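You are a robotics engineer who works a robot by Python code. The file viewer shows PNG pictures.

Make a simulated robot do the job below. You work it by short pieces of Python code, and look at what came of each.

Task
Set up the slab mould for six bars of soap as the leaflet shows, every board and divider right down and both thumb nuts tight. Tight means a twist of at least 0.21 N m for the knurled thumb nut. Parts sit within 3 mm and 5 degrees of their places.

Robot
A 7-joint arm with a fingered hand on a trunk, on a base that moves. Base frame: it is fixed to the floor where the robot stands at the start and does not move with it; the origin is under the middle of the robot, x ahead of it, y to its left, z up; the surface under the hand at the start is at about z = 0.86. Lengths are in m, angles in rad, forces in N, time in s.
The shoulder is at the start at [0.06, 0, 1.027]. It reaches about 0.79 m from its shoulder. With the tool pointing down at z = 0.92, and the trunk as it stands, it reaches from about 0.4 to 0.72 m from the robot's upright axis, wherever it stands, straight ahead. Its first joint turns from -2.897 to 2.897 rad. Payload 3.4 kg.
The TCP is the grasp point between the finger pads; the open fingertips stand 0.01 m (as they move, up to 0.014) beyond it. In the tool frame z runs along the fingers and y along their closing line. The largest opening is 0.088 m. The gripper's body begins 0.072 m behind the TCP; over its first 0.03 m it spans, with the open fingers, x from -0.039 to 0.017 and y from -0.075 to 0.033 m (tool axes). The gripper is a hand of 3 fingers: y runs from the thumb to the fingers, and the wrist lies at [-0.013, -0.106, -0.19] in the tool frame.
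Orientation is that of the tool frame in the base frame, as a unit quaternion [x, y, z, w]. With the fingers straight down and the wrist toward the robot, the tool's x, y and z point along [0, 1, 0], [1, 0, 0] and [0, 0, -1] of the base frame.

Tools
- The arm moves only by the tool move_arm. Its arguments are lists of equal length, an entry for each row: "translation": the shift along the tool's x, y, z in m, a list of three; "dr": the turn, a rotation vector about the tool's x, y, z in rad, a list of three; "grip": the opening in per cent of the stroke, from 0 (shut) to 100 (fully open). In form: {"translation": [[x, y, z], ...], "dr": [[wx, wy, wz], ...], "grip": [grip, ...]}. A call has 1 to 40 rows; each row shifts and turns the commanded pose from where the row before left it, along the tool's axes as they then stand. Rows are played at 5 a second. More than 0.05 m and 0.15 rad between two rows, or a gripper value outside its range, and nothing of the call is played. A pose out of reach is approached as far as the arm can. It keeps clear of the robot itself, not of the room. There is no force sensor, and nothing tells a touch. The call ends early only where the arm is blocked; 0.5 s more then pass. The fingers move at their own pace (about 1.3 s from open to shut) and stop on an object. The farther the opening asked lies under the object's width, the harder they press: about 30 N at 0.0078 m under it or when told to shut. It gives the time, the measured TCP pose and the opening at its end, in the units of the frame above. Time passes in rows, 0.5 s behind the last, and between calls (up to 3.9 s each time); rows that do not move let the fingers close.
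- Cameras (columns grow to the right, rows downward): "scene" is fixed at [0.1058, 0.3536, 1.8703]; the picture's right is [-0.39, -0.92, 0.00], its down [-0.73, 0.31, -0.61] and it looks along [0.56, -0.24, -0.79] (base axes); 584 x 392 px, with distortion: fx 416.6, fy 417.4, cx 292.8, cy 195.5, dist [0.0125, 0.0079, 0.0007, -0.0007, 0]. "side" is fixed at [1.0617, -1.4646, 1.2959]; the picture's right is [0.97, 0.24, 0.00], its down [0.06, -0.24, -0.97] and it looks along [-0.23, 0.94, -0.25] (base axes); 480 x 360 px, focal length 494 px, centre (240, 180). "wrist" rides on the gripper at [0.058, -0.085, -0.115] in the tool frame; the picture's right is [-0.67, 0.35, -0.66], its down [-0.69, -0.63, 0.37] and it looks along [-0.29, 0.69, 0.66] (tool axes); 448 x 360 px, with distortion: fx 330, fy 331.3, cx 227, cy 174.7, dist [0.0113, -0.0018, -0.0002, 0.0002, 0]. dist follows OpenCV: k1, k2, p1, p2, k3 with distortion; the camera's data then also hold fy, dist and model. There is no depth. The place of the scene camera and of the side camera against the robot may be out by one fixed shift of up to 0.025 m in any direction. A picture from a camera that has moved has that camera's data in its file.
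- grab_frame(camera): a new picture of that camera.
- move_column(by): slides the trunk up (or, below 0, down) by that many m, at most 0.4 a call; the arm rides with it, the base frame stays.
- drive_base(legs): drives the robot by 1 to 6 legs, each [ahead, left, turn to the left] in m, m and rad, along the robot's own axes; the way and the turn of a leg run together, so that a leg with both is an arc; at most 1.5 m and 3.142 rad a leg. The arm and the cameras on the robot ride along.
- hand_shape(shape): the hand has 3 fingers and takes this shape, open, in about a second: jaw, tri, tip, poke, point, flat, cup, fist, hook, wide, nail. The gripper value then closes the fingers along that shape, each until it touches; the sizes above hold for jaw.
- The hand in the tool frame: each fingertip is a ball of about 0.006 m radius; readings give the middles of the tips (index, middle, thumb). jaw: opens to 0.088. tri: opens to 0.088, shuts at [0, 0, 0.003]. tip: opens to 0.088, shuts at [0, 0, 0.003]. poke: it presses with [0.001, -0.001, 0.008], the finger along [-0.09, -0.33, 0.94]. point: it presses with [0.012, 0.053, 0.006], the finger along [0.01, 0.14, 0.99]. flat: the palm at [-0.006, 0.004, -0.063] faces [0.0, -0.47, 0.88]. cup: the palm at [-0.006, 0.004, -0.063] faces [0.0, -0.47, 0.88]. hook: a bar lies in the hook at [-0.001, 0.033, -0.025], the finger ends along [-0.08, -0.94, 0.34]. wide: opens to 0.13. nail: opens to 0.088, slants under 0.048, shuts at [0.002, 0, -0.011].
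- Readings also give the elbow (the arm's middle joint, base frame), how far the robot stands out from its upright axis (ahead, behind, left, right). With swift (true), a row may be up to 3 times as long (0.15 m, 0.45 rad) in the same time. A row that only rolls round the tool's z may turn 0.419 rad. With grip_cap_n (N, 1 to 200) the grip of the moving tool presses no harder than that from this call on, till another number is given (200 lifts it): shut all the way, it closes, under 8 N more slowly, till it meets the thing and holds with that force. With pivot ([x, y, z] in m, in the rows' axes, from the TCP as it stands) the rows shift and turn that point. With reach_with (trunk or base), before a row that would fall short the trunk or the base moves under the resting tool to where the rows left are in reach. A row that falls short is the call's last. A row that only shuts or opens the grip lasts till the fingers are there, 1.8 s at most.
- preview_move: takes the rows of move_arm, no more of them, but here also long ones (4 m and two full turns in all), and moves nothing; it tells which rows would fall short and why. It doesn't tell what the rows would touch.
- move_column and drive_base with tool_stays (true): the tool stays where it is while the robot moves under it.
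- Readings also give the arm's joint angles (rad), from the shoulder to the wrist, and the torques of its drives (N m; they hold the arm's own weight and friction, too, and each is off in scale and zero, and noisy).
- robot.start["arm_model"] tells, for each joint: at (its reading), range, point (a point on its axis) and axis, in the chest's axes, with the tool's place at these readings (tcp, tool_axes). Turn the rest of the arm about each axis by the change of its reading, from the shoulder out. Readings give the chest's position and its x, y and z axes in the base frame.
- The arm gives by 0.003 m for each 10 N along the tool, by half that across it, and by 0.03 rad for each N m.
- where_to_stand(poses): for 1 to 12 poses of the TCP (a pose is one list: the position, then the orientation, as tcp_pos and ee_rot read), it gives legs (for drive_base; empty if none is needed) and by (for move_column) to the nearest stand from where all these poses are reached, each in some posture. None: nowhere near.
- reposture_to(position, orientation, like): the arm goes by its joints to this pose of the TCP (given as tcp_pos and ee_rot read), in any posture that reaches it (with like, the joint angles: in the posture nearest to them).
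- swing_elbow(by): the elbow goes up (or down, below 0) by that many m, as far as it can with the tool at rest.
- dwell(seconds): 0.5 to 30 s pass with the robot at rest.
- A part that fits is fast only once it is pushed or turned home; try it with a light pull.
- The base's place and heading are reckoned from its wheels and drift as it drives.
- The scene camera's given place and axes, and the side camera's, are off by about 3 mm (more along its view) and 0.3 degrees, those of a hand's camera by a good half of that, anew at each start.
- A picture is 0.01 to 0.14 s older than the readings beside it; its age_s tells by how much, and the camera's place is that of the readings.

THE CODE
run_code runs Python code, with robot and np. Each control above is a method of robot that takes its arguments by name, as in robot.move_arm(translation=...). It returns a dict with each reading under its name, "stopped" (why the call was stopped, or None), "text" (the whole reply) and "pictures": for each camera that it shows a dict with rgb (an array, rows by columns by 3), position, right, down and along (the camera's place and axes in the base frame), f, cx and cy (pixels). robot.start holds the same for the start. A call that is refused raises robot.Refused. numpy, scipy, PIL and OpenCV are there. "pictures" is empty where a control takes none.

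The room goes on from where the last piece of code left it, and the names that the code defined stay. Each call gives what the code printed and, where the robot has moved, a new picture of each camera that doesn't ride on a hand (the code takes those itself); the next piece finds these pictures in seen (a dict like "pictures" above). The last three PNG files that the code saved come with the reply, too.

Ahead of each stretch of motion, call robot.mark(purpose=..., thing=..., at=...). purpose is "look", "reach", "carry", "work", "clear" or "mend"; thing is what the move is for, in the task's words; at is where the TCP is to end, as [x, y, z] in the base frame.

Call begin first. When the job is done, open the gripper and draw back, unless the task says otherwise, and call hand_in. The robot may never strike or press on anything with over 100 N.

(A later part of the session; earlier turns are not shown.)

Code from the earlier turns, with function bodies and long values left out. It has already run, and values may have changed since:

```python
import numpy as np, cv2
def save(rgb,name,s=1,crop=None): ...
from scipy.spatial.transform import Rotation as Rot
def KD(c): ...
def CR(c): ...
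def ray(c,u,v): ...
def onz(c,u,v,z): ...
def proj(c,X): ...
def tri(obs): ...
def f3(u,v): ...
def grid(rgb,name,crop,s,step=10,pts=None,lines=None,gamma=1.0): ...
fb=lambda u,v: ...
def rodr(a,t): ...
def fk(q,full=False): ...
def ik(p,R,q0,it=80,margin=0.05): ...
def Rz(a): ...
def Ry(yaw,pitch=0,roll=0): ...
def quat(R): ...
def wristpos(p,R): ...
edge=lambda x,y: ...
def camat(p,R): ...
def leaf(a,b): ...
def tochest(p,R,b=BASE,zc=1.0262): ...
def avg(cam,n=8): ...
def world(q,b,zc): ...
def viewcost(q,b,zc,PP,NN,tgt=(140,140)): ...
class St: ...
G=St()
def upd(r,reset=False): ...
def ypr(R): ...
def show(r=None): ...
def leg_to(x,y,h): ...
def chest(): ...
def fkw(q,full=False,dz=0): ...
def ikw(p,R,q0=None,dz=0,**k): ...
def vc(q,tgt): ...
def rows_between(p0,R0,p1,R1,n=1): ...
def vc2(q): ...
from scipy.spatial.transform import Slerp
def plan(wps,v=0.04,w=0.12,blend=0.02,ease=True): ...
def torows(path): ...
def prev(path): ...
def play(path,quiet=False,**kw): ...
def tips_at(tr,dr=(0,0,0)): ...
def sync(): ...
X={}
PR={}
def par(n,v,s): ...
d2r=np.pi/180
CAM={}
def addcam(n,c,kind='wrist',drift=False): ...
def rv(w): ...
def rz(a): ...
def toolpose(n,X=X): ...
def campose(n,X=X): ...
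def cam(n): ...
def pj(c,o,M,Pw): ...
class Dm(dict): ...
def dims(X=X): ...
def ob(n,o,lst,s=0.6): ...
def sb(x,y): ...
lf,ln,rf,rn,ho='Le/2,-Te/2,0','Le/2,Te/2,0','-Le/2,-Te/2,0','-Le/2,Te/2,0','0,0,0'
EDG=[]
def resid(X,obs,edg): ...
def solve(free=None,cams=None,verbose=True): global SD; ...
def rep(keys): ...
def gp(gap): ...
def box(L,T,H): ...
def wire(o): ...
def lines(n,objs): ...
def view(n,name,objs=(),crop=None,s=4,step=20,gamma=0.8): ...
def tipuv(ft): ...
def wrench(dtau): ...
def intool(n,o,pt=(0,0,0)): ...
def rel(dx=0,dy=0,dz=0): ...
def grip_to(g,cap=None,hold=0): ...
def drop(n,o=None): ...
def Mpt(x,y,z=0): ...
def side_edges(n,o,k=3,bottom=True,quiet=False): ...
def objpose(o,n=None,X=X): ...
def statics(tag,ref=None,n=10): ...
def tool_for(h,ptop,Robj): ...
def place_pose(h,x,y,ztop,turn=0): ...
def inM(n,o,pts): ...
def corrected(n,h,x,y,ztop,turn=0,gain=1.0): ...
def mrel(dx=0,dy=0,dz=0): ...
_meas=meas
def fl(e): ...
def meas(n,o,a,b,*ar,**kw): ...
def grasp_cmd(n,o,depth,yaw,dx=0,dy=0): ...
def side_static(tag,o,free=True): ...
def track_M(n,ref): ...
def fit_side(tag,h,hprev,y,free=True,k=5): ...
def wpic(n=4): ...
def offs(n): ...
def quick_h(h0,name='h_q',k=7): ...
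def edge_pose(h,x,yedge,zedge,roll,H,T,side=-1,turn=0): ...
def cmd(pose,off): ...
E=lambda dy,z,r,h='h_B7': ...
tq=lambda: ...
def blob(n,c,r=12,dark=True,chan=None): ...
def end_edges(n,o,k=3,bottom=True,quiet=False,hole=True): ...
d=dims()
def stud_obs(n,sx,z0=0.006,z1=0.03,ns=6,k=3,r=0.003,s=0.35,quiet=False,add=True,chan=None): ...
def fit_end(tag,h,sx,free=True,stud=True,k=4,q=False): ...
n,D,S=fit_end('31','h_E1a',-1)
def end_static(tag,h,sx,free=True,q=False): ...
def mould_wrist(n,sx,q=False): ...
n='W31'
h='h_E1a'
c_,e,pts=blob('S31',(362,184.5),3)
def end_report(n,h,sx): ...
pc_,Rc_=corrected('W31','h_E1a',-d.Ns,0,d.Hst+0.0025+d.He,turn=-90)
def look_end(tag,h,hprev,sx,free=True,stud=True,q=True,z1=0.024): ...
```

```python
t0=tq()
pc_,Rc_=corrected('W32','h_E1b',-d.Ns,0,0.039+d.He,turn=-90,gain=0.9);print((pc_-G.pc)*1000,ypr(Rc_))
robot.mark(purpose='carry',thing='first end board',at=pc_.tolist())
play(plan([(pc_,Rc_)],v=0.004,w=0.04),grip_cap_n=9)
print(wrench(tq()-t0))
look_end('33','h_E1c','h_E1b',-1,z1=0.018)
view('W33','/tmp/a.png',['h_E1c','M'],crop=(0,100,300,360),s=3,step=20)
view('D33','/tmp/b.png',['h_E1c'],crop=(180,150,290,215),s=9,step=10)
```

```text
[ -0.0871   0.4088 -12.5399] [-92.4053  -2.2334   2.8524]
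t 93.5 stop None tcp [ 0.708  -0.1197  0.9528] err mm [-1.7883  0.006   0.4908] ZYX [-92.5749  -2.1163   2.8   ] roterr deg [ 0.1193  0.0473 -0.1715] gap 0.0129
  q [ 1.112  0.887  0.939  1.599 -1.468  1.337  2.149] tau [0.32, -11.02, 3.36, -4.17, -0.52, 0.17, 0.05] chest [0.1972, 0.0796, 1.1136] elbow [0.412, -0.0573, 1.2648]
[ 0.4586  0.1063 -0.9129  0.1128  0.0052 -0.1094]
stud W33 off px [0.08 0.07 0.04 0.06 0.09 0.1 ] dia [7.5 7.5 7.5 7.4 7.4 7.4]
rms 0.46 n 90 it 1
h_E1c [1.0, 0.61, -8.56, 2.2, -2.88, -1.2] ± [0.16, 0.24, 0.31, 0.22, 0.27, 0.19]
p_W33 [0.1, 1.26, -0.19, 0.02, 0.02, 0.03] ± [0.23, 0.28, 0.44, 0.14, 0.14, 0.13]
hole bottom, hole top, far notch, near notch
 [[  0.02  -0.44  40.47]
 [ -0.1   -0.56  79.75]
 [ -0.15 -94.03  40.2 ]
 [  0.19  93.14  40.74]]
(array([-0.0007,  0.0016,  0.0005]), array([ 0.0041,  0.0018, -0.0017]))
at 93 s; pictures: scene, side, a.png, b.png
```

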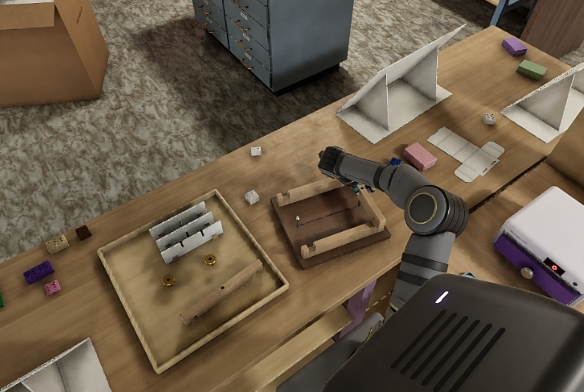

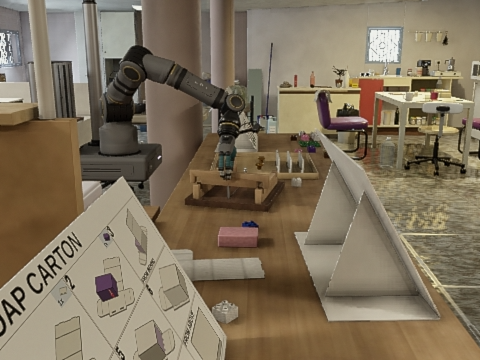

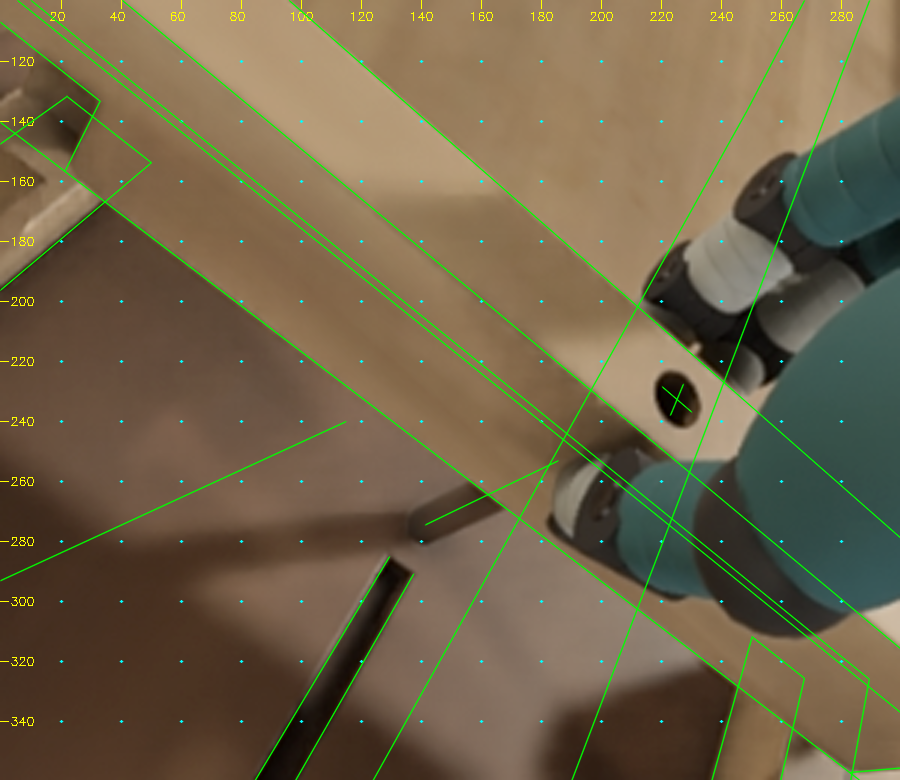

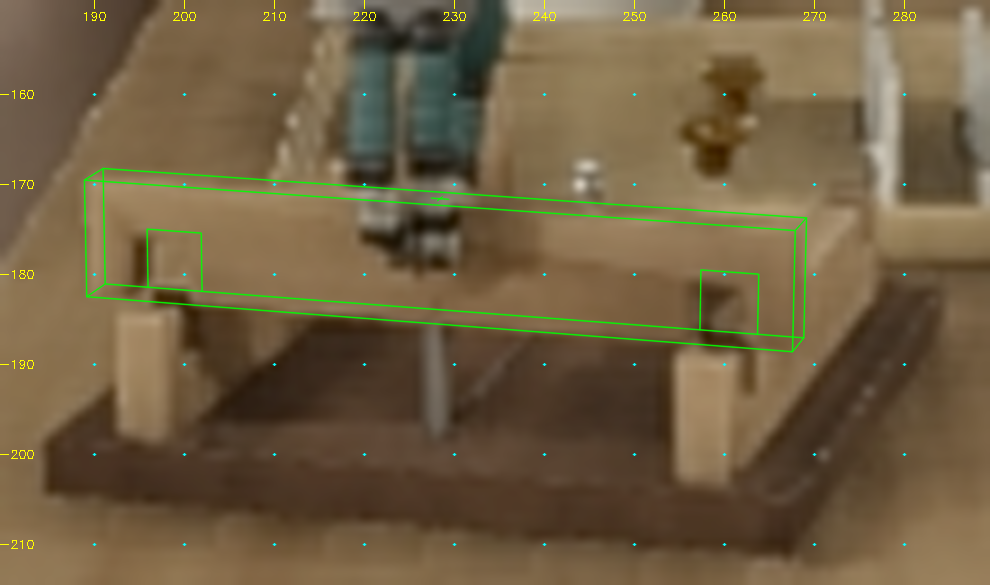

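```python
t0=tq()
pc_,Rc_=corrected('W33','h_E1c',-d.Ns,0,0.013+d.He,turn=-90,gain=0.8);print((pc_-G.pc)*1000,ypr(Rc_))
robot.mark(purpose='carry',thing='first end board',at=pc_.tolist())
play(plan([(pc_,Rc_)],v=0.006,w=0.04),grip_cap_n=9)
print(wrench(tq()-t0))
look_end('34','h_E1d','h_E1c',-1,stud=False)
view('W34','/tmp/a.png',['h_E1d','M'],crop=(0,100,300,360),s=3,step=20)
view('D34','/tmp/b.png',['h_E1d'],crop=(180,150,290,215),s=9,step=10)
```

```text
[ -0.53     0.0828 -27.474 ] [-92.3276  -2.3669   2.9869]
t 95.3 stop None tcp [ 0.7077 -0.1183  0.9238] err mm [-1.5584  1.3232 -1.0351] ZYX [-92.4696  -2.2261   3.1443] roterr deg [ 0.1341 -0.163  -0.1356] gap 0.0136
  q [ 1.086  0.927  0.89   1.62  -1.511  1.295  2.213] tau [-0.59, -10.26, 3.46, -3.63, -0.17, 0.06, 0.07] chest [0.1972, 0.0793, 1.1136] elbow [0.419, -0.0577, 1.2564]
[-1.3454 -1.8355  1.6948  0.2972 -0.2967  0.2763]
rms 0.9 n 84 it 1
h_E1d [2.47, -0.62, -10.8, 2.1, -3.17, -1.42] ± [0.17, 0.25, 0.32, 0.22, 0.27, 0.19]
p_W34 [-0.36, -0.76, -1.14, 0.02, 0.07, 0.07] ± [0.22, 0.33, 0.44, 0.15, 0.14, 0.14]
hole bottom, hole top, far notch, near notch
 [[  0.97  -0.    12.41]
 [  1.03  -0.07  51.69]
 [  1.43 -93.59  12.25]
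 [  0.51  93.59  12.57]]
(array([-0.002 ,  0.0014, -0.0024]), array([ 0.0038, -0.0021, -0.0002]))
at 95 s; pictures: scene, side, a.png, b.png
```

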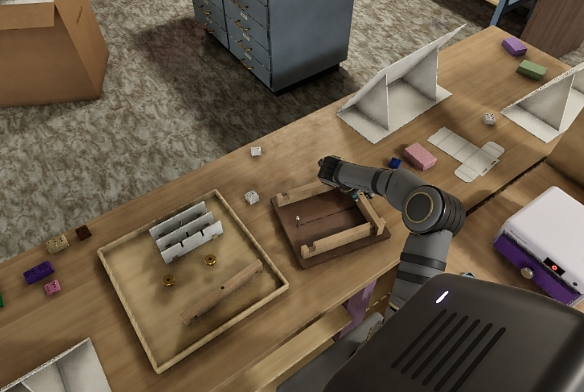

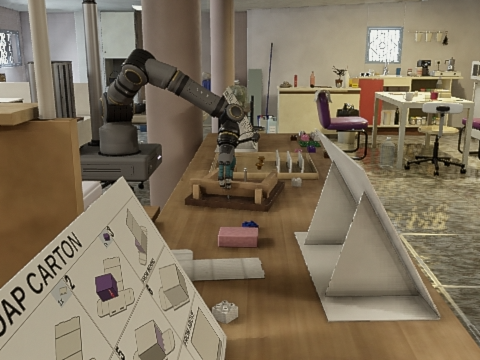

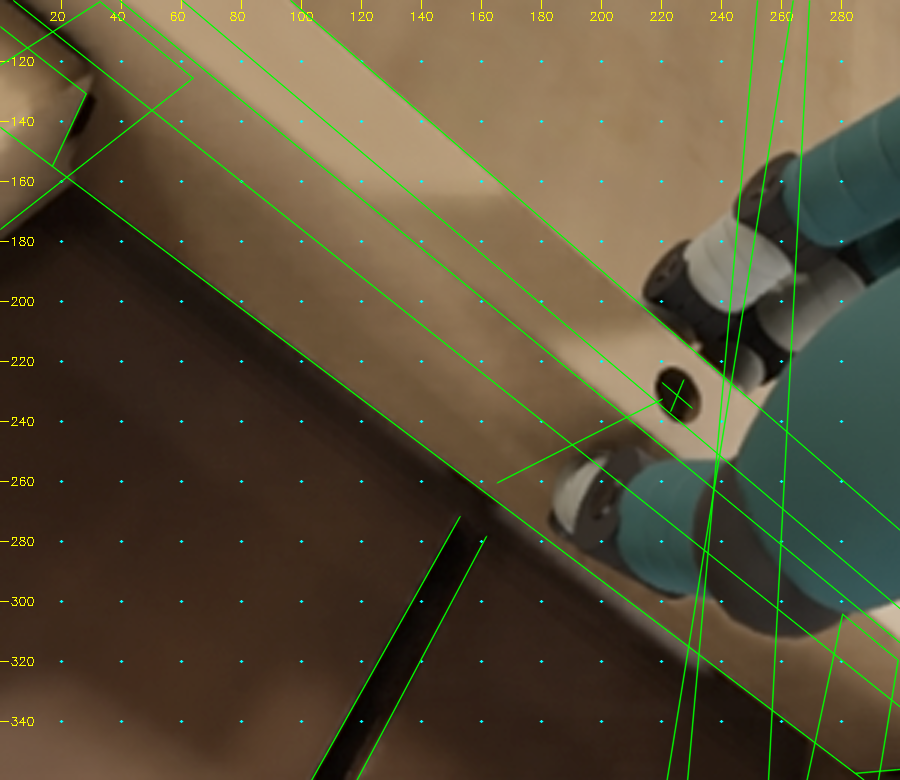

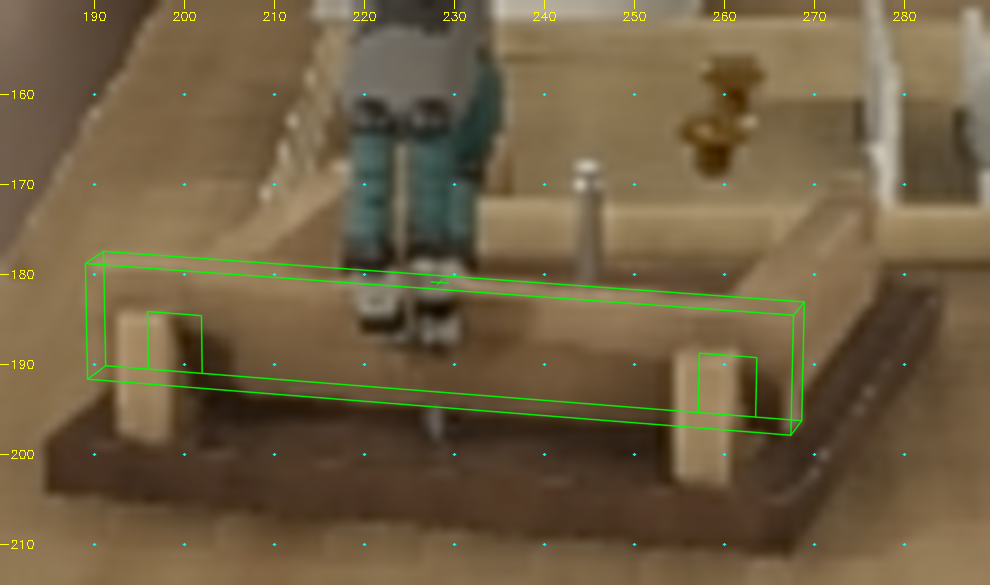

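```python
t0=tq();pc_=mrel(0,0,-16)
robot.mark(purpose='work',thing='first end board',at=pc_.tolist())
play(plan([(pc_,G.Rc)],v=0.005,w=0.04),grip_cap_n=9)
print(wrench(tq()-t0))
look_end('35','h_E1e','h_E1c',-1,stud=False,free=False,q=False)
view('W35','/tmp/a.png',['h_E1e','M'],crop=(0,60,300,360),s=3,step=20)
view('D35','/tmp/b.png',['h_E1e'],crop=(180,150,290,215),s=9,step=10)
view('S35','/tmp/c.png',[],crop=(260,150,400,280),s=7,step=10)
```

```text
t 96.6 stop None tcp [ 0.7093 -0.119   0.9116] err mm [0.0416 0.6232 2.7649] ZYX [-92.4739  -2.221    3.3735] roterr deg [ 0.1296 -0.3921 -0.1308] gap 0.0139
  q [ 1.066  0.953  0.862  1.609 -1.532  1.278  2.236] tau [-0.02, -8.11, 2.11, -2.38, 0.19, -0.32, 0.09] chest [0.1964, 0.08, 1.1151] elbow [0.422, -0.06, 1.2462]
[ 2.4709  0.9968  5.3226 -0.0033  0.6407 -0.3521]
hole [220.31 234.97] [20.  28.9]
W35 h_E1e -Le/2,-Te/2,0 | Le/2,-Te/2,0 [1.0, 0.9, 0.7, 1.3, 1.0, 1.0, 0.8, 0.5, 0.4, 0.3, 0.1, -0.2, -0.1, -0.4, -0.6, -0.7, -0.8]
W35 M -Lsl/2,Wsl/2,0 | Lsl/2,Wsl/2,0 [-0.6, -0.6, 0.0, 0.1]
W35 M -Lsl/2,-Wsl/2,0 | Lsl/2,-Wsl/2,0 [0.4, 0.3, 0.3, 0.1, 0.1]
W35 M -Lsl/2,-Wsl/2,0 | -Lsl/2,Wsl/2,0 [-0.6]
D35 h_E1e -Le/2,-Te/2,-He | -Le/2,-Te/2,0 []
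S35 h_E1e -Le/2,-Te/2,0 | Le/2,-Te/2,0 [0.4, 1.6, -0.0, 0.4, 0.5, 0.4, 0.5, 0.6]
S35 h_E1e -Le/2,-Te/2,0 | -Le/2,-Te/2,-He [-0.0, 0.6, 1.0]
rms 2.22 n 44 it 5
h_E1e [2.98, -2.16, -10.05, -10.37, 0.93, -3.5] ± [0.52, 0.76, 0.96, 1.93, 1.17, 0.81]
p_W35 [0.7, 0.95, 1.55, 0.06, 0.05, 0.07] ± [0.55, 0.84, 1.41, 0.15, 0.15, 0.14]
hole bottom, hole top, far notch, near notch
 [[ -4.95  -5.69   2.96]
 [  3.65  -2.83  41.18]
 [ -0.88 -99.     9.04]
 [ -9.01  87.61  -3.11]]
(array([0.0003, 0.0025, 0.0039]), array([ 0.0023, -0.0049, -0.0007]))
at 97 s; pictures: scene, side, a.png, b.png, c.png
```

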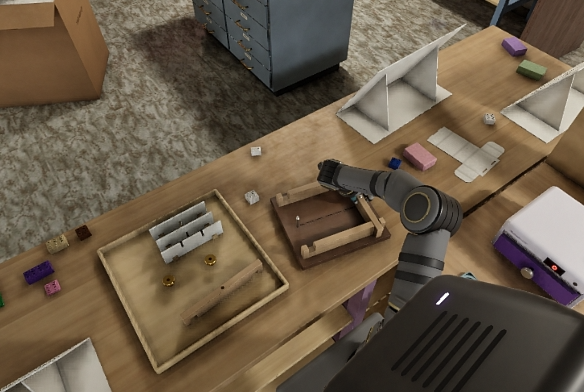

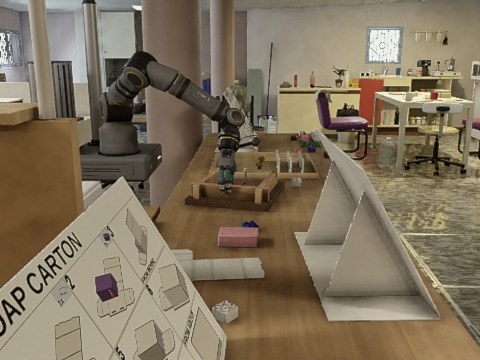

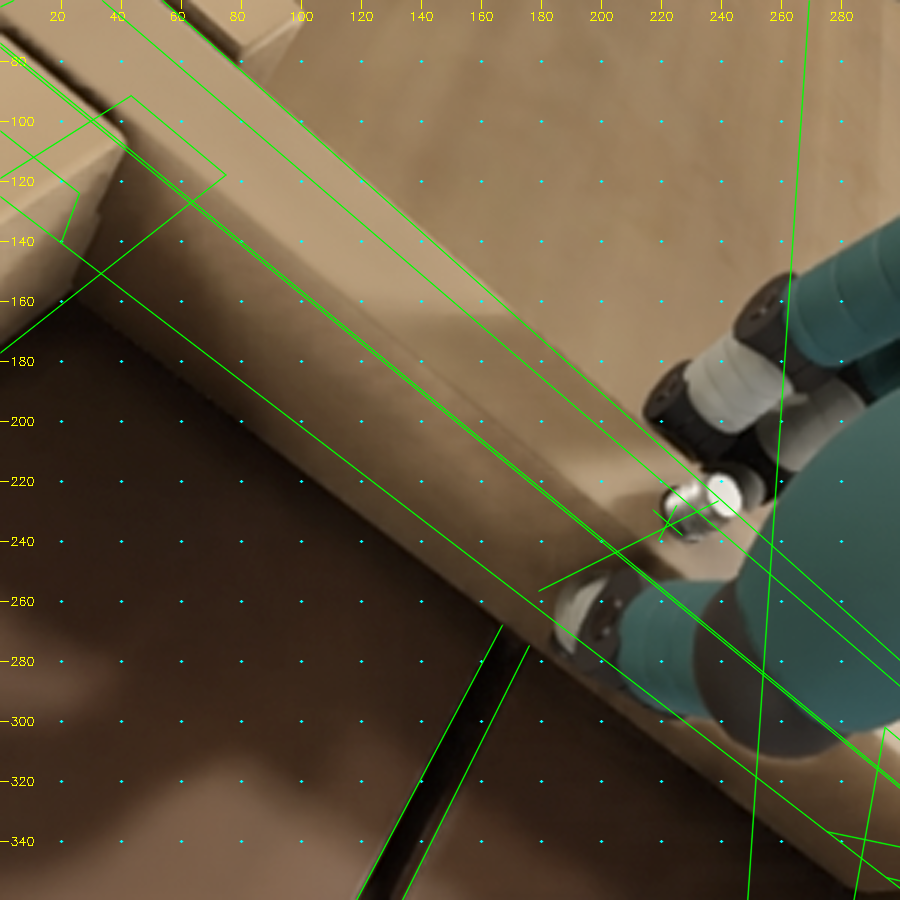

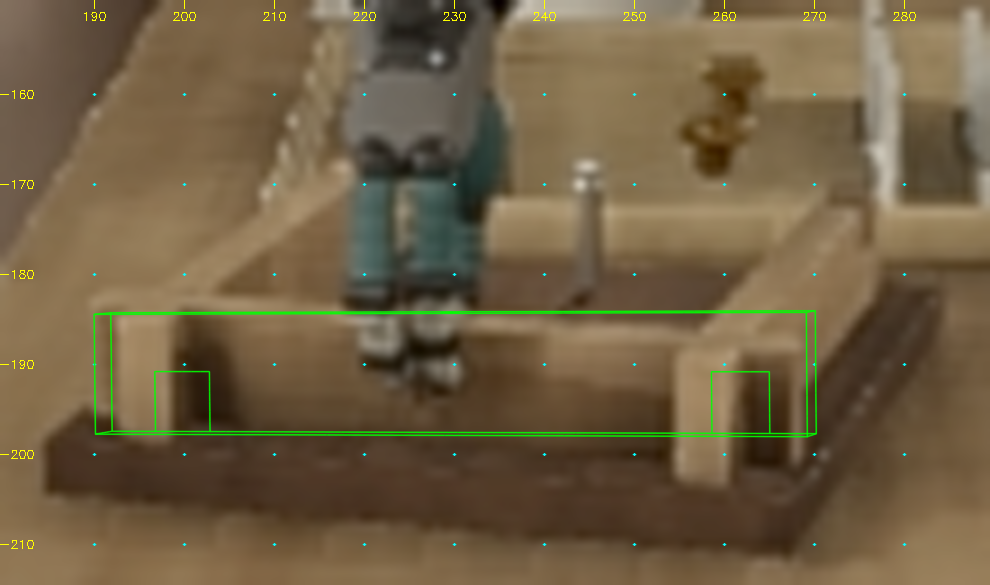

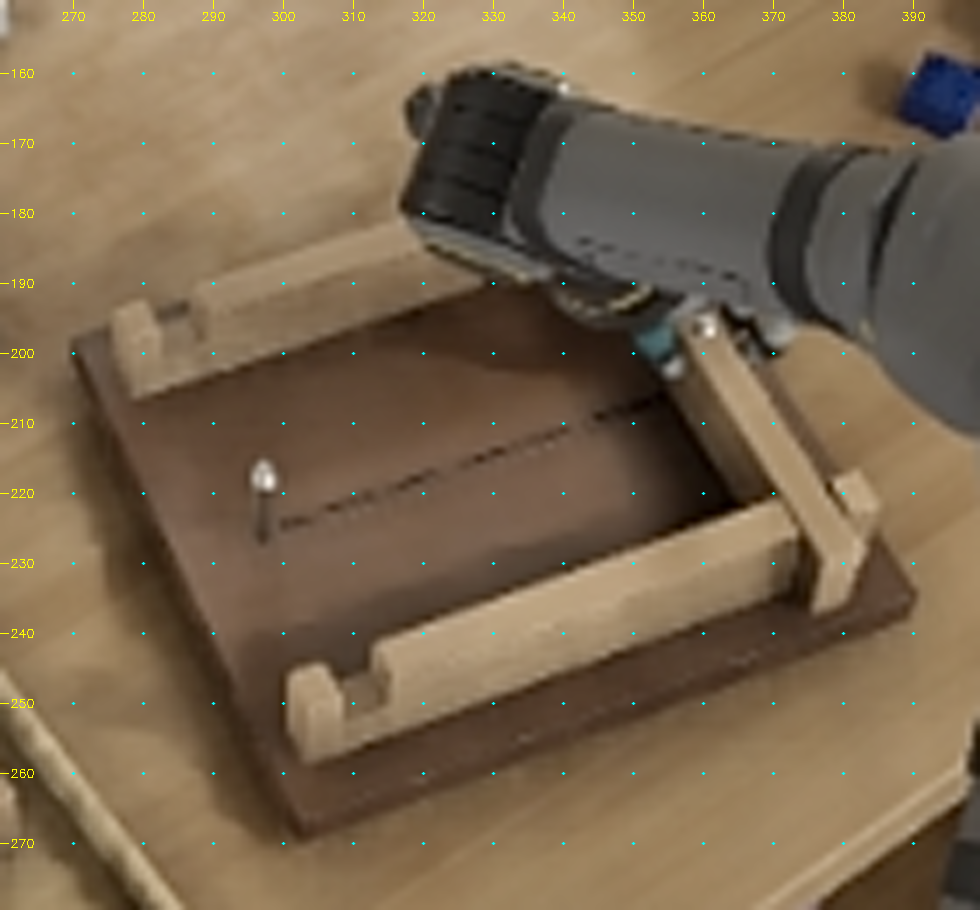

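```python
drop('W35','h_E1e');drop('S35','h_E1e');drop('D35','h_E1e');drop('W35','M');X['p_W35'][:]=0
par('E1m',np.r_[Mpt(-d.Ns,0,d.He),X['M'][3]-np.pi/2],[0.002,0.002,0.002,0.02])
meas('S35','E1m','-Le/2,-Te/2,0','Le/2,-Te/2,0',0.2,0.45,k=1.5,ns=6,add=False)
meas('S35','E1m','-Le/2,Te/2,0','Le/2,Te/2,0',0.2,0.45,k=1.5,ns=6,add=False)
meas('D35','E1m','-Le/2,Te/2,0','Le/2,Te/2,0',0.2,0.8,k=1.5,ns=12,add=False)
meas('W35','E1m','-Le/2,-Te/2,0','Le/2,-Te/2,0',0.56,0.97,k=5,ns=12,add=False,thr=0.7)
meas('W35','E1m','-Le/2,Te/2,-He','Le/2,Te/2,-He',0.3,0.8,k=5,ns=12,add=False,thr=0.7)
view('D35','/tmp/b.png',['E1m'],crop=(180,150,290,215),s=9,step=10)
grid(CAM['W35']['c']['rgb'],'/tmp/a.png',(205,200,265,255),14,step=10)
```

```text
S35 E1m -Le/2,-Te/2,0 | Le/2,-Te/2,0 [-0.0, -0.1, -0.1, 0.0, -0.1, -0.2]
S35 E1m -Le/2,Te/2,0 | Le/2,Te/2,0 [-0.3, -0.2, -0.2, -0.2, -0.2, -0.1]
D35 E1m -Le/2,Te/2,0 | Le/2,Te/2,0 [-0.2, -0.3, -0.0, 0.5, 0.5, -1.1, -0.8, -0.4, -0.1, -0.3, -0.5]
W35 E1m -Le/2,-Te/2,0 | Le/2,-Te/2,0 [0.3, 0.3, 1.1, 1.2, 1.2, 1.3, 1.3, 1.3, 1.4, 1.3, 1.5]
W35 E1m -Le/2,Te/2,-He | Le/2,Te/2,-He [-0.1, 0.0, 0.0, 0.0, 0.1, 0.2, 0.3]
at 97 s; pictures: b.png, a.png
```

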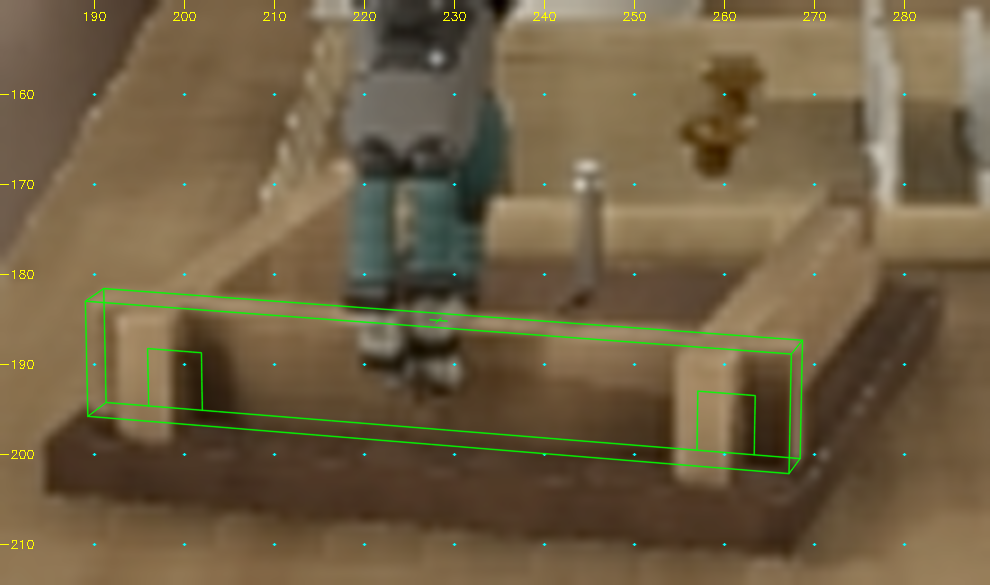

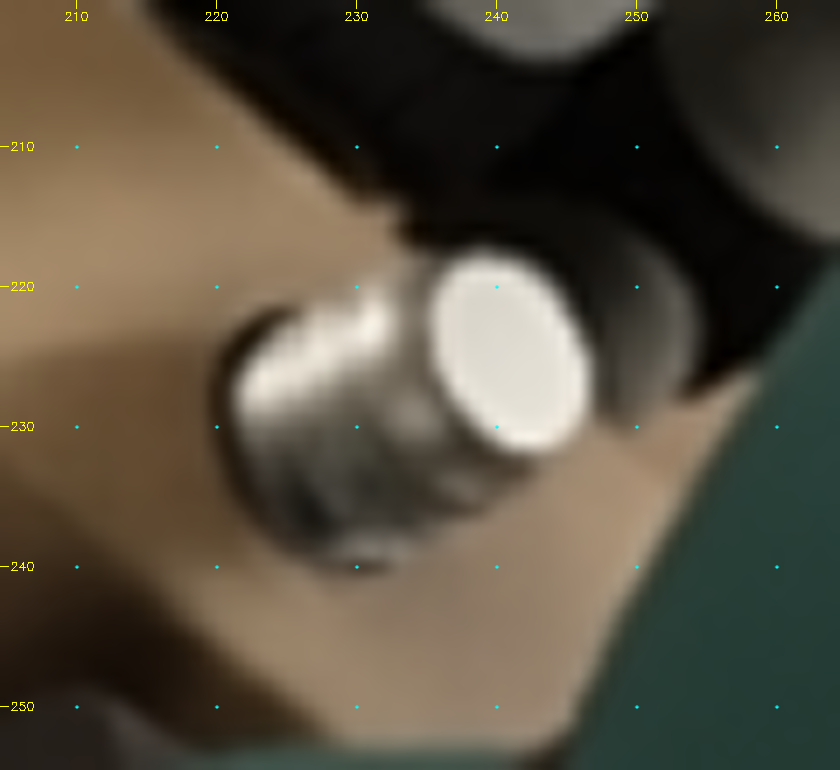

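```python
g=gp(0.032)
up=G.pc+[0,0,0.05]
robot.mark(purpose='clear',thing='first end board',at=up.tolist())
grip_to(g)
yE=np.degrees(X['E2b'][3])-90
pE=X['E2b'][:3]+[0,-0.0012,0.022];RE=Ry(yE)
path=plan([(up,G.Rc,g,0.025),(pE+[0.005,-0.04,0.04],RE,g),(pE,RE,g,0.025)],v=0.045,w=0.14)
print(len(path));print(prev(path))
robot.mark(purpose='reach',thing='second end board',at=pE.tolist())
play(path)
addcam('W36',wpic(6));statics('36','W36')
view('W36','/tmp/a.png',['E2b','N1','N2'],s=2,step=40)
```

```text
t 97.9 stop None tcp [ 0.7083 -0.1187  0.9078] err mm [-0.9584  0.9232 -1.0351] ZYX [-92.4696  -2.2261   3.1443] roterr deg [ 0.1341 -0.163  -0.1356] gap 0.0329
  q [ 1.066  0.958  0.859  1.611 -1.534  1.276  2.239] tau [-0.07, -10.63, 3.15, -3.83, -0.26, 0.24, 0.09] chest [0.1955, 0.0793, 1.1147] elbow [0.4229, -0.0579, 1.2466]
20
20 rows: every row is in reach
fingertips at the last pose, as now bent (base frame): [[0.626, 0.34, 0.925], [0.63, 0.327, 0.925], [0.585, 0.322, 0.926]]
True
t 102.6 stop None tcp [0.6056 0.3313 0.9269] err mm [-0.4418  3.0665 -1.0564] ZYX [16.5122 -0.1837  0.1372] roterr deg [ 0.1839 -0.137  -0.1076] gap 0.0331
  q [ 0.672  0.778  1.239  2.215 -1.847  0.808  1.707] tau [0.29, -6.33, 3.39, -3.64, -0.25, -0.01, 0.08] chest [0.1964, 0.0799, 1.1149] elbow [0.4393, 0.0368, 1.2914]
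at 103 s; pictures: scene, side, a.png
```

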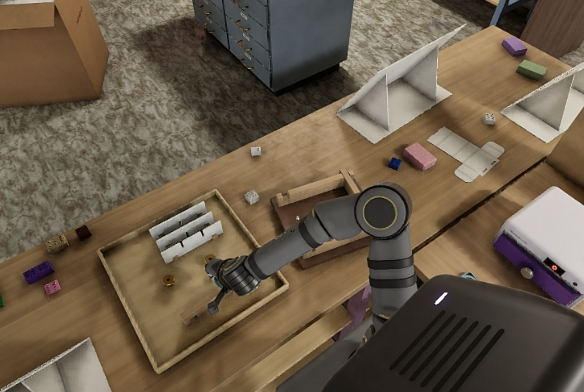

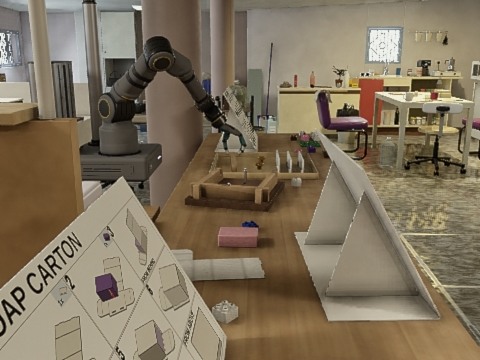

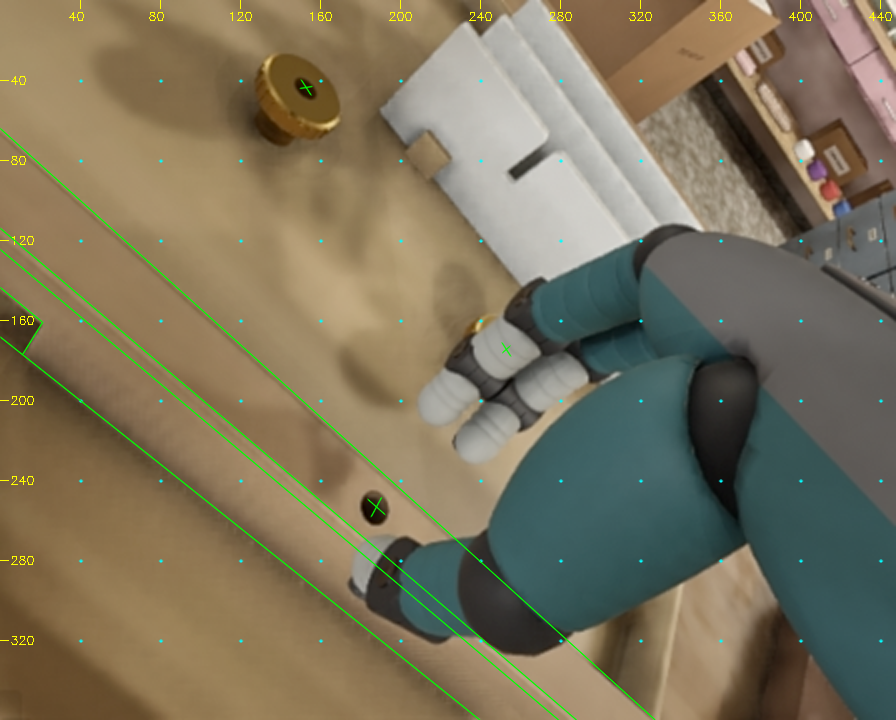

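```python
n='W36'
c,e,pts=blob(n,(187,253.5),13);ob(n,'E2b',[(ho,c)],0.3)
meas(n,'E2b','-Le/2,-Te/2,0','Le/2,-Te/2,0',0.55,0.95,k=3,ns=14,thr=0.7,chan=[1,-1.5,1])
meas(n,'E2b','Ng-Wm/2,Te/2,-He','Ng-Wm/2,Te/2,-He+Dm',0.2,0.85,k=3,ns=5,thr=0.5)
c2,e,pts=blob(n,(152.5,44),9);ob(n,'N1',[(ho,c2)],0.5)
solve(['p_W36','E2b'],['W36','S26','W28']);rep(['p_W36','E2b']);print(intool(n,'E2b'))
pg,Rg=grasp_cmd(n,'E2b',0.008,np.degrees(X['E2b'][3])-90,dx=0.0015)
robot.mark(purpose='reach',thing='second end board',at=pg.tolist())
t0=tq()
play(plan([(pg+[0,0,0.015],Rg),(pg,Rg)],v=0.012,blend=0.005))
n='W37';addcam(n,wpic(6))
pr=pj(CAM[n]['c'],*campose(n),X['E2b'][None,:3])[0];c,e,pts=blob(n,pr,13);print(pr,c,e)
ob(n,'E2b',[(ho,c)],0.3);meas(n,'E2b','-Le/2,-Te/2,0','Le/2,-Te/2,0',0.56,0.95,k=4,ns=14,thr=0.7,chan=[1,-1.5,1]);meas(n,'E2b','Ng-Wm/2,Te/2,-He','Ng-Wm/2,Te/2,-He+Dm',0.2,0.85,k=3,ns=5,thr=0.5)
solve(['p_'+n],[n]);v=intool(n,'E2b');print(v,wrench(tq()-t0))
if np.linalg.norm(pr-c)<8 and abs(v[1])<3:
    grip_to(0,cap=9)
    addcam('W38',wpic(6));par('h_E2',np.r_[v/1000,0,0,0],[0.0015,0.0015,0.0015,0.05,0.05,0.05])
    for kk in (6,3): end_edges('W38','h_E2',k=kk,quiet=kk>3);solve(['h_E2'],['W38'])
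    rep(['h_E2']);view('W38','/tmp/a.png',['h_E2'],s=2,step=40)
else: view(n,'/tmp/a.png',['E2b'],s=2,step=40)
```

```text
W36 E2b -Le/2,-Te/2,0 | Le/2,-Te/2,0 [-0.7, -0.9, -0.9, -2.4, -2.4, -2.4, -2.4, -2.5, -2.5, -2.6, -2.7, -2.8, -2.8, -1.0]
W36 E2b Ng-Wm/2,Te/2,-He | Ng-Wm/2,Te/2,-He+Dm [0.4, 0.3, 0.2, 0.2, 0.4]
rms 0.67 n 73 it 3
p_W36 [0.39, 0.24, 0.82, 0.02, 0.04, -0.03] ± [0.22, 0.32, 0.32, 0.08, 0.08, 0.07]
E2b [606.25, 329.41, 905.83, 106.8] ± [0.18, 0.32, 0.19, 0.12]
[-1.6304 -0.9112 22.8599]
t 104.0 stop None tcp [0.6068 0.3297 0.8975] err mm [1.5585 1.8234 0.4066] ZYX [16.5122 -0.1837  0.1372] roterr deg [ 0.2573 -0.2488 -0.4438] gap 0.0331
  q [ 0.609  0.85   1.145  2.213 -1.983  0.82   1.799] tau [-0.17, -6.34, 3.24, -3.11, -0.3, 0.01, 0.12] chest [0.1964, 0.0799, 1.1149] elbow [0.4559, 0.0415, 1.2766]
[226.1066 237.2583] [224.4211 237.5663] ((224.42111206054688, 237.56626892089844), (13.470736503601074, 19.41571044921875), 159.79129028320312)
W37 E2b -Le/2,-Te/2,0 | Le/2,-Te/2,0 [-1.2, -1.1, -1.3, -1.1, -1.0, -2.6, -0.7, -2.6, -2.4, -0.8, -0.8, -2.5, -0.6]
W37 E2b Ng-Wm/2,Te/2,-He | Ng-Wm/2,Te/2,-He+Dm [-0.9, -0.8, -1.0, -0.9, -1.0]
rms 1.02 n 20 it 3
[-0.4525 -0.5582 -7.2581] [ 1.617  -0.4414  1.4507  0.0823  0.596   0.1551]
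t 105.7 stop None tcp [0.6066 0.3298 0.8972] err mm [1.3585 1.9234 0.1066] ZYX [16.5122 -0.1837  0.1372] roterr deg [ 0.2573 -0.2488 -0.4438] gap 0.0167
  q [ 0.609  0.85   1.143  2.213 -1.983  0.819  1.799] tau [-0.08, -6.63, 3.66, -3.4, -0.17, 0.07, 0.09] chest [0.1964, 0.08, 1.1149] elbow [0.4559, 0.0415, 1.2766]
rms 3.02 n 40 it 6
hole [223.95 240.14] [13.2 19.1]
W38 h_E2 -Le/2,-Te/2,0 | Le/2,-Te/2,0 [-0.5, -0.5, -0.4, -0.4, -0.2, -0.1, 0.0, 0.1, -0.1, -0.0, 0.1, -0.0, 0.0, 0.1, 0.2, 0.2, 0.1]
W38 h_E2 -Le/2,Te/2,-He | Le/2,Te/2,-He [2.6, 2.7, 2.1, 2.1, 0.6, 2.1, -0.6, -0.4, 1.0, 1.4, 0.5, 0.2, 1.0, 0.5, 0.1]
W38 h_E2 Ng-Wm/2,Te/2,-He | Ng-Wm/2,Te/2,-He+Dm [0.2, -0.1, -0.0, -0.1, -0.1]
rms 0.83 n 41 it 4
h_E2 [-1.79, -0.34, -5.38, -5.87, 3.38, -1.64] ± [0.21, 0.29, 0.4, 0.2, 0.43, 0.28]
at 106 s; pictures: scene, side, a.png
```

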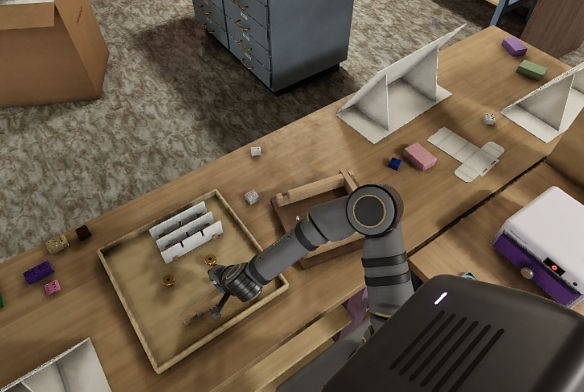

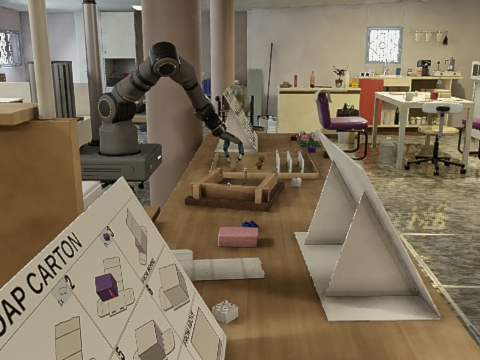

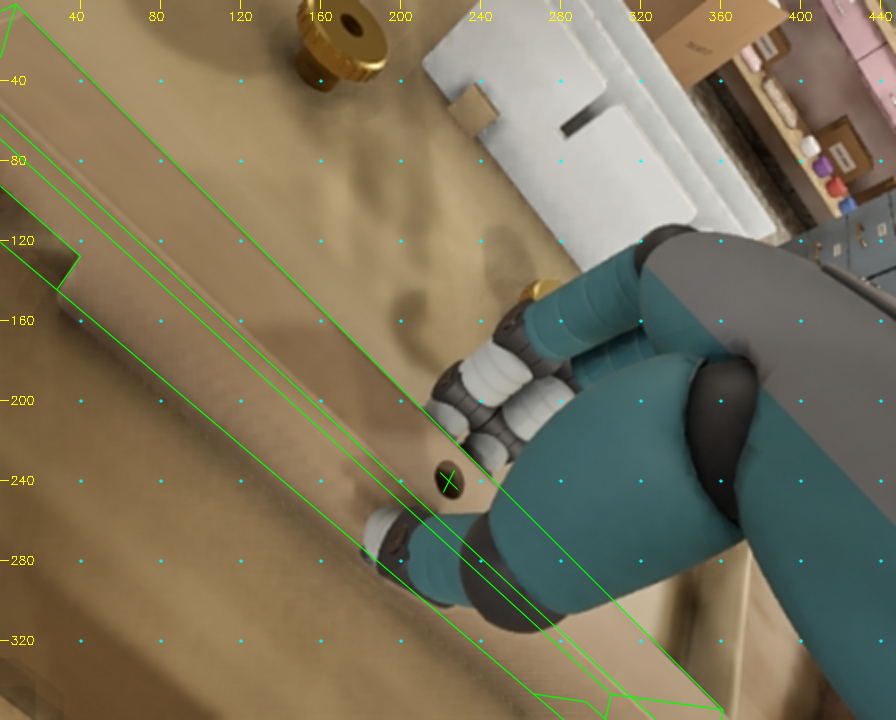

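```python
X['h_E2']=np.array([-0.0006,-0.0003,-0.0068,0.02,-0.0,-0.025])
for turn in (90,-90):
    ph,Rh=place_pose('h_E2',d.Ns,0,d.Hst+0.010+d.He,turn=turn)
    ph=ph-[0,0.0014,0]
    up=G.pc+[0,0,0.05]
    Rm=Slerp([0,1],Rot.from_matrix([G.Rc,Rh]))([0.25,0.95]).as_matrix()
    path=plan([(up,G.Rc,0,0.025),(np.r_[0.63,0.27,0.988],Rm[0]),(np.r_[ph[0]-0.005,ph[1]+0.015,0.988],Rm[1]),(ph,Rh,0,0.02)],v=0.04,w=0.11)
    print(turn,ph,ypr(Rh),len(path),prev(path))
    if turn==90: path90,ph90,Rh90=path,ph,Rh
```

```text
16 rows: every row is in reach
fingertips at the last pose, as now bent (base frame): [[0.708, 0.088, 0.969], [0.722, 0.087, 0.968], [0.711, 0.062, 0.969]]
90 [0.7125 0.0763 0.9717] [87.4184 -1.1458  0.0143] 16 True
22 rows: every row is in reach
fingertips at the last pose, as now bent (base frame): [[0.717, 0.064, 0.969], [0.703, 0.065, 0.968], [0.714, 0.09, 0.969]]
-90 [0.7136 0.0754 0.9717] [-92.5816  -1.1458   0.0143] 22 True
at 106 s; pictures: scene, side
```

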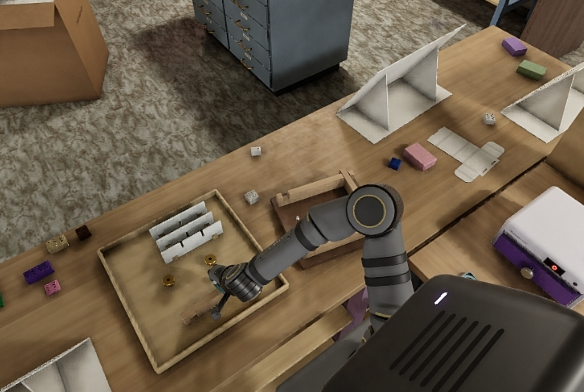

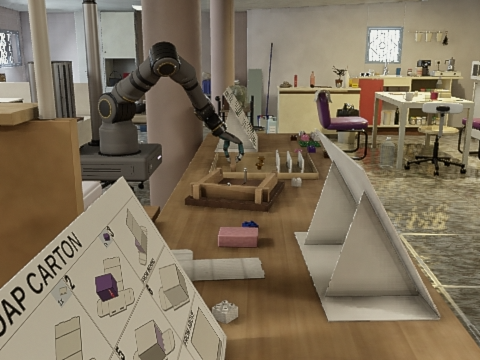

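```python
robot.mark(purpose='carry',thing='second end board',at=ph90.tolist())
play(path90,grip_cap_n=9)
n='W39';addcam(n,wpic(8));statics('39',n)
par('h_E2a',X['h_E2'].copy(),[0.0015,0.0015,0.0015,0.05,0.05,0.05]);h='h_E2a'
for kk in (10,5,2): end_edges(n,h,k=kk,quiet=kk>2);solve([h],[n],False)
rep([h])
view(n,'/tmp/a.png',[h,'M'],s=2,step=40)
view('D39','/tmp/b.png',[h],crop=(190,130,300,215),s=8,step=10)
view('S39','/tmp/c.png',[h],crop=(260,160,400,280),s=7,step=10)
```

```text
t 109.6 stop None tcp [0.7106 0.0778 0.9704] err mm [-1.8715  1.4686 -1.3397] ZYX [87.2501 -1.1452  0.0275] roterr deg [ 0.      0.0132 -0.1681] gap 0.0149
  q [ 1.25   1.518  1.642  1.398 -0.92   1.384 -1.19 ] tau [-0.04, -10.93, 5.98, -0.63, 0.61, -0.17, 0.12] chest [0.1949, 0.0792, 1.1164] elbow [0.4177, -0.1108, 1.1324]
hole [223.35 239.75] [13.9 19.3]
W39 h_E2a -Le/2,-Te/2,0 | Le/2,-Te/2,0 [0.0, 0.1, 0.1, -0.1, 0.0, 0.1, -0.1, -0.1, -0.2, -0.2, -0.2, -0.2, -0.2, -0.3, 1.0, 1.9, -0.4]
W39 h_E2a -Le/2,Te/2,-He | Le/2,Te/2,-He [0.1, 0.4, -0.2, 0.2, -0.1, 0.4, 0.0, 0.1, 0.1, -0.1, -0.0, -0.0, -0.0, -0.0, -0.1, -0.0]
W39 h_E2a Ng-Wm/2,Te/2,-He | Ng-Wm/2,Te/2,-He+Dm [0.4, 0.0, -0.1, -0.2, -0.2]
h_E2a [-0.75, -1.38, -6.59, 0.12, 1.36, 0.41] ± [0.2, 0.28, 0.39, 0.21, 0.37, 0.26]
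at 110 s; pictures: scene, side, a.png, b.png, c.png
```

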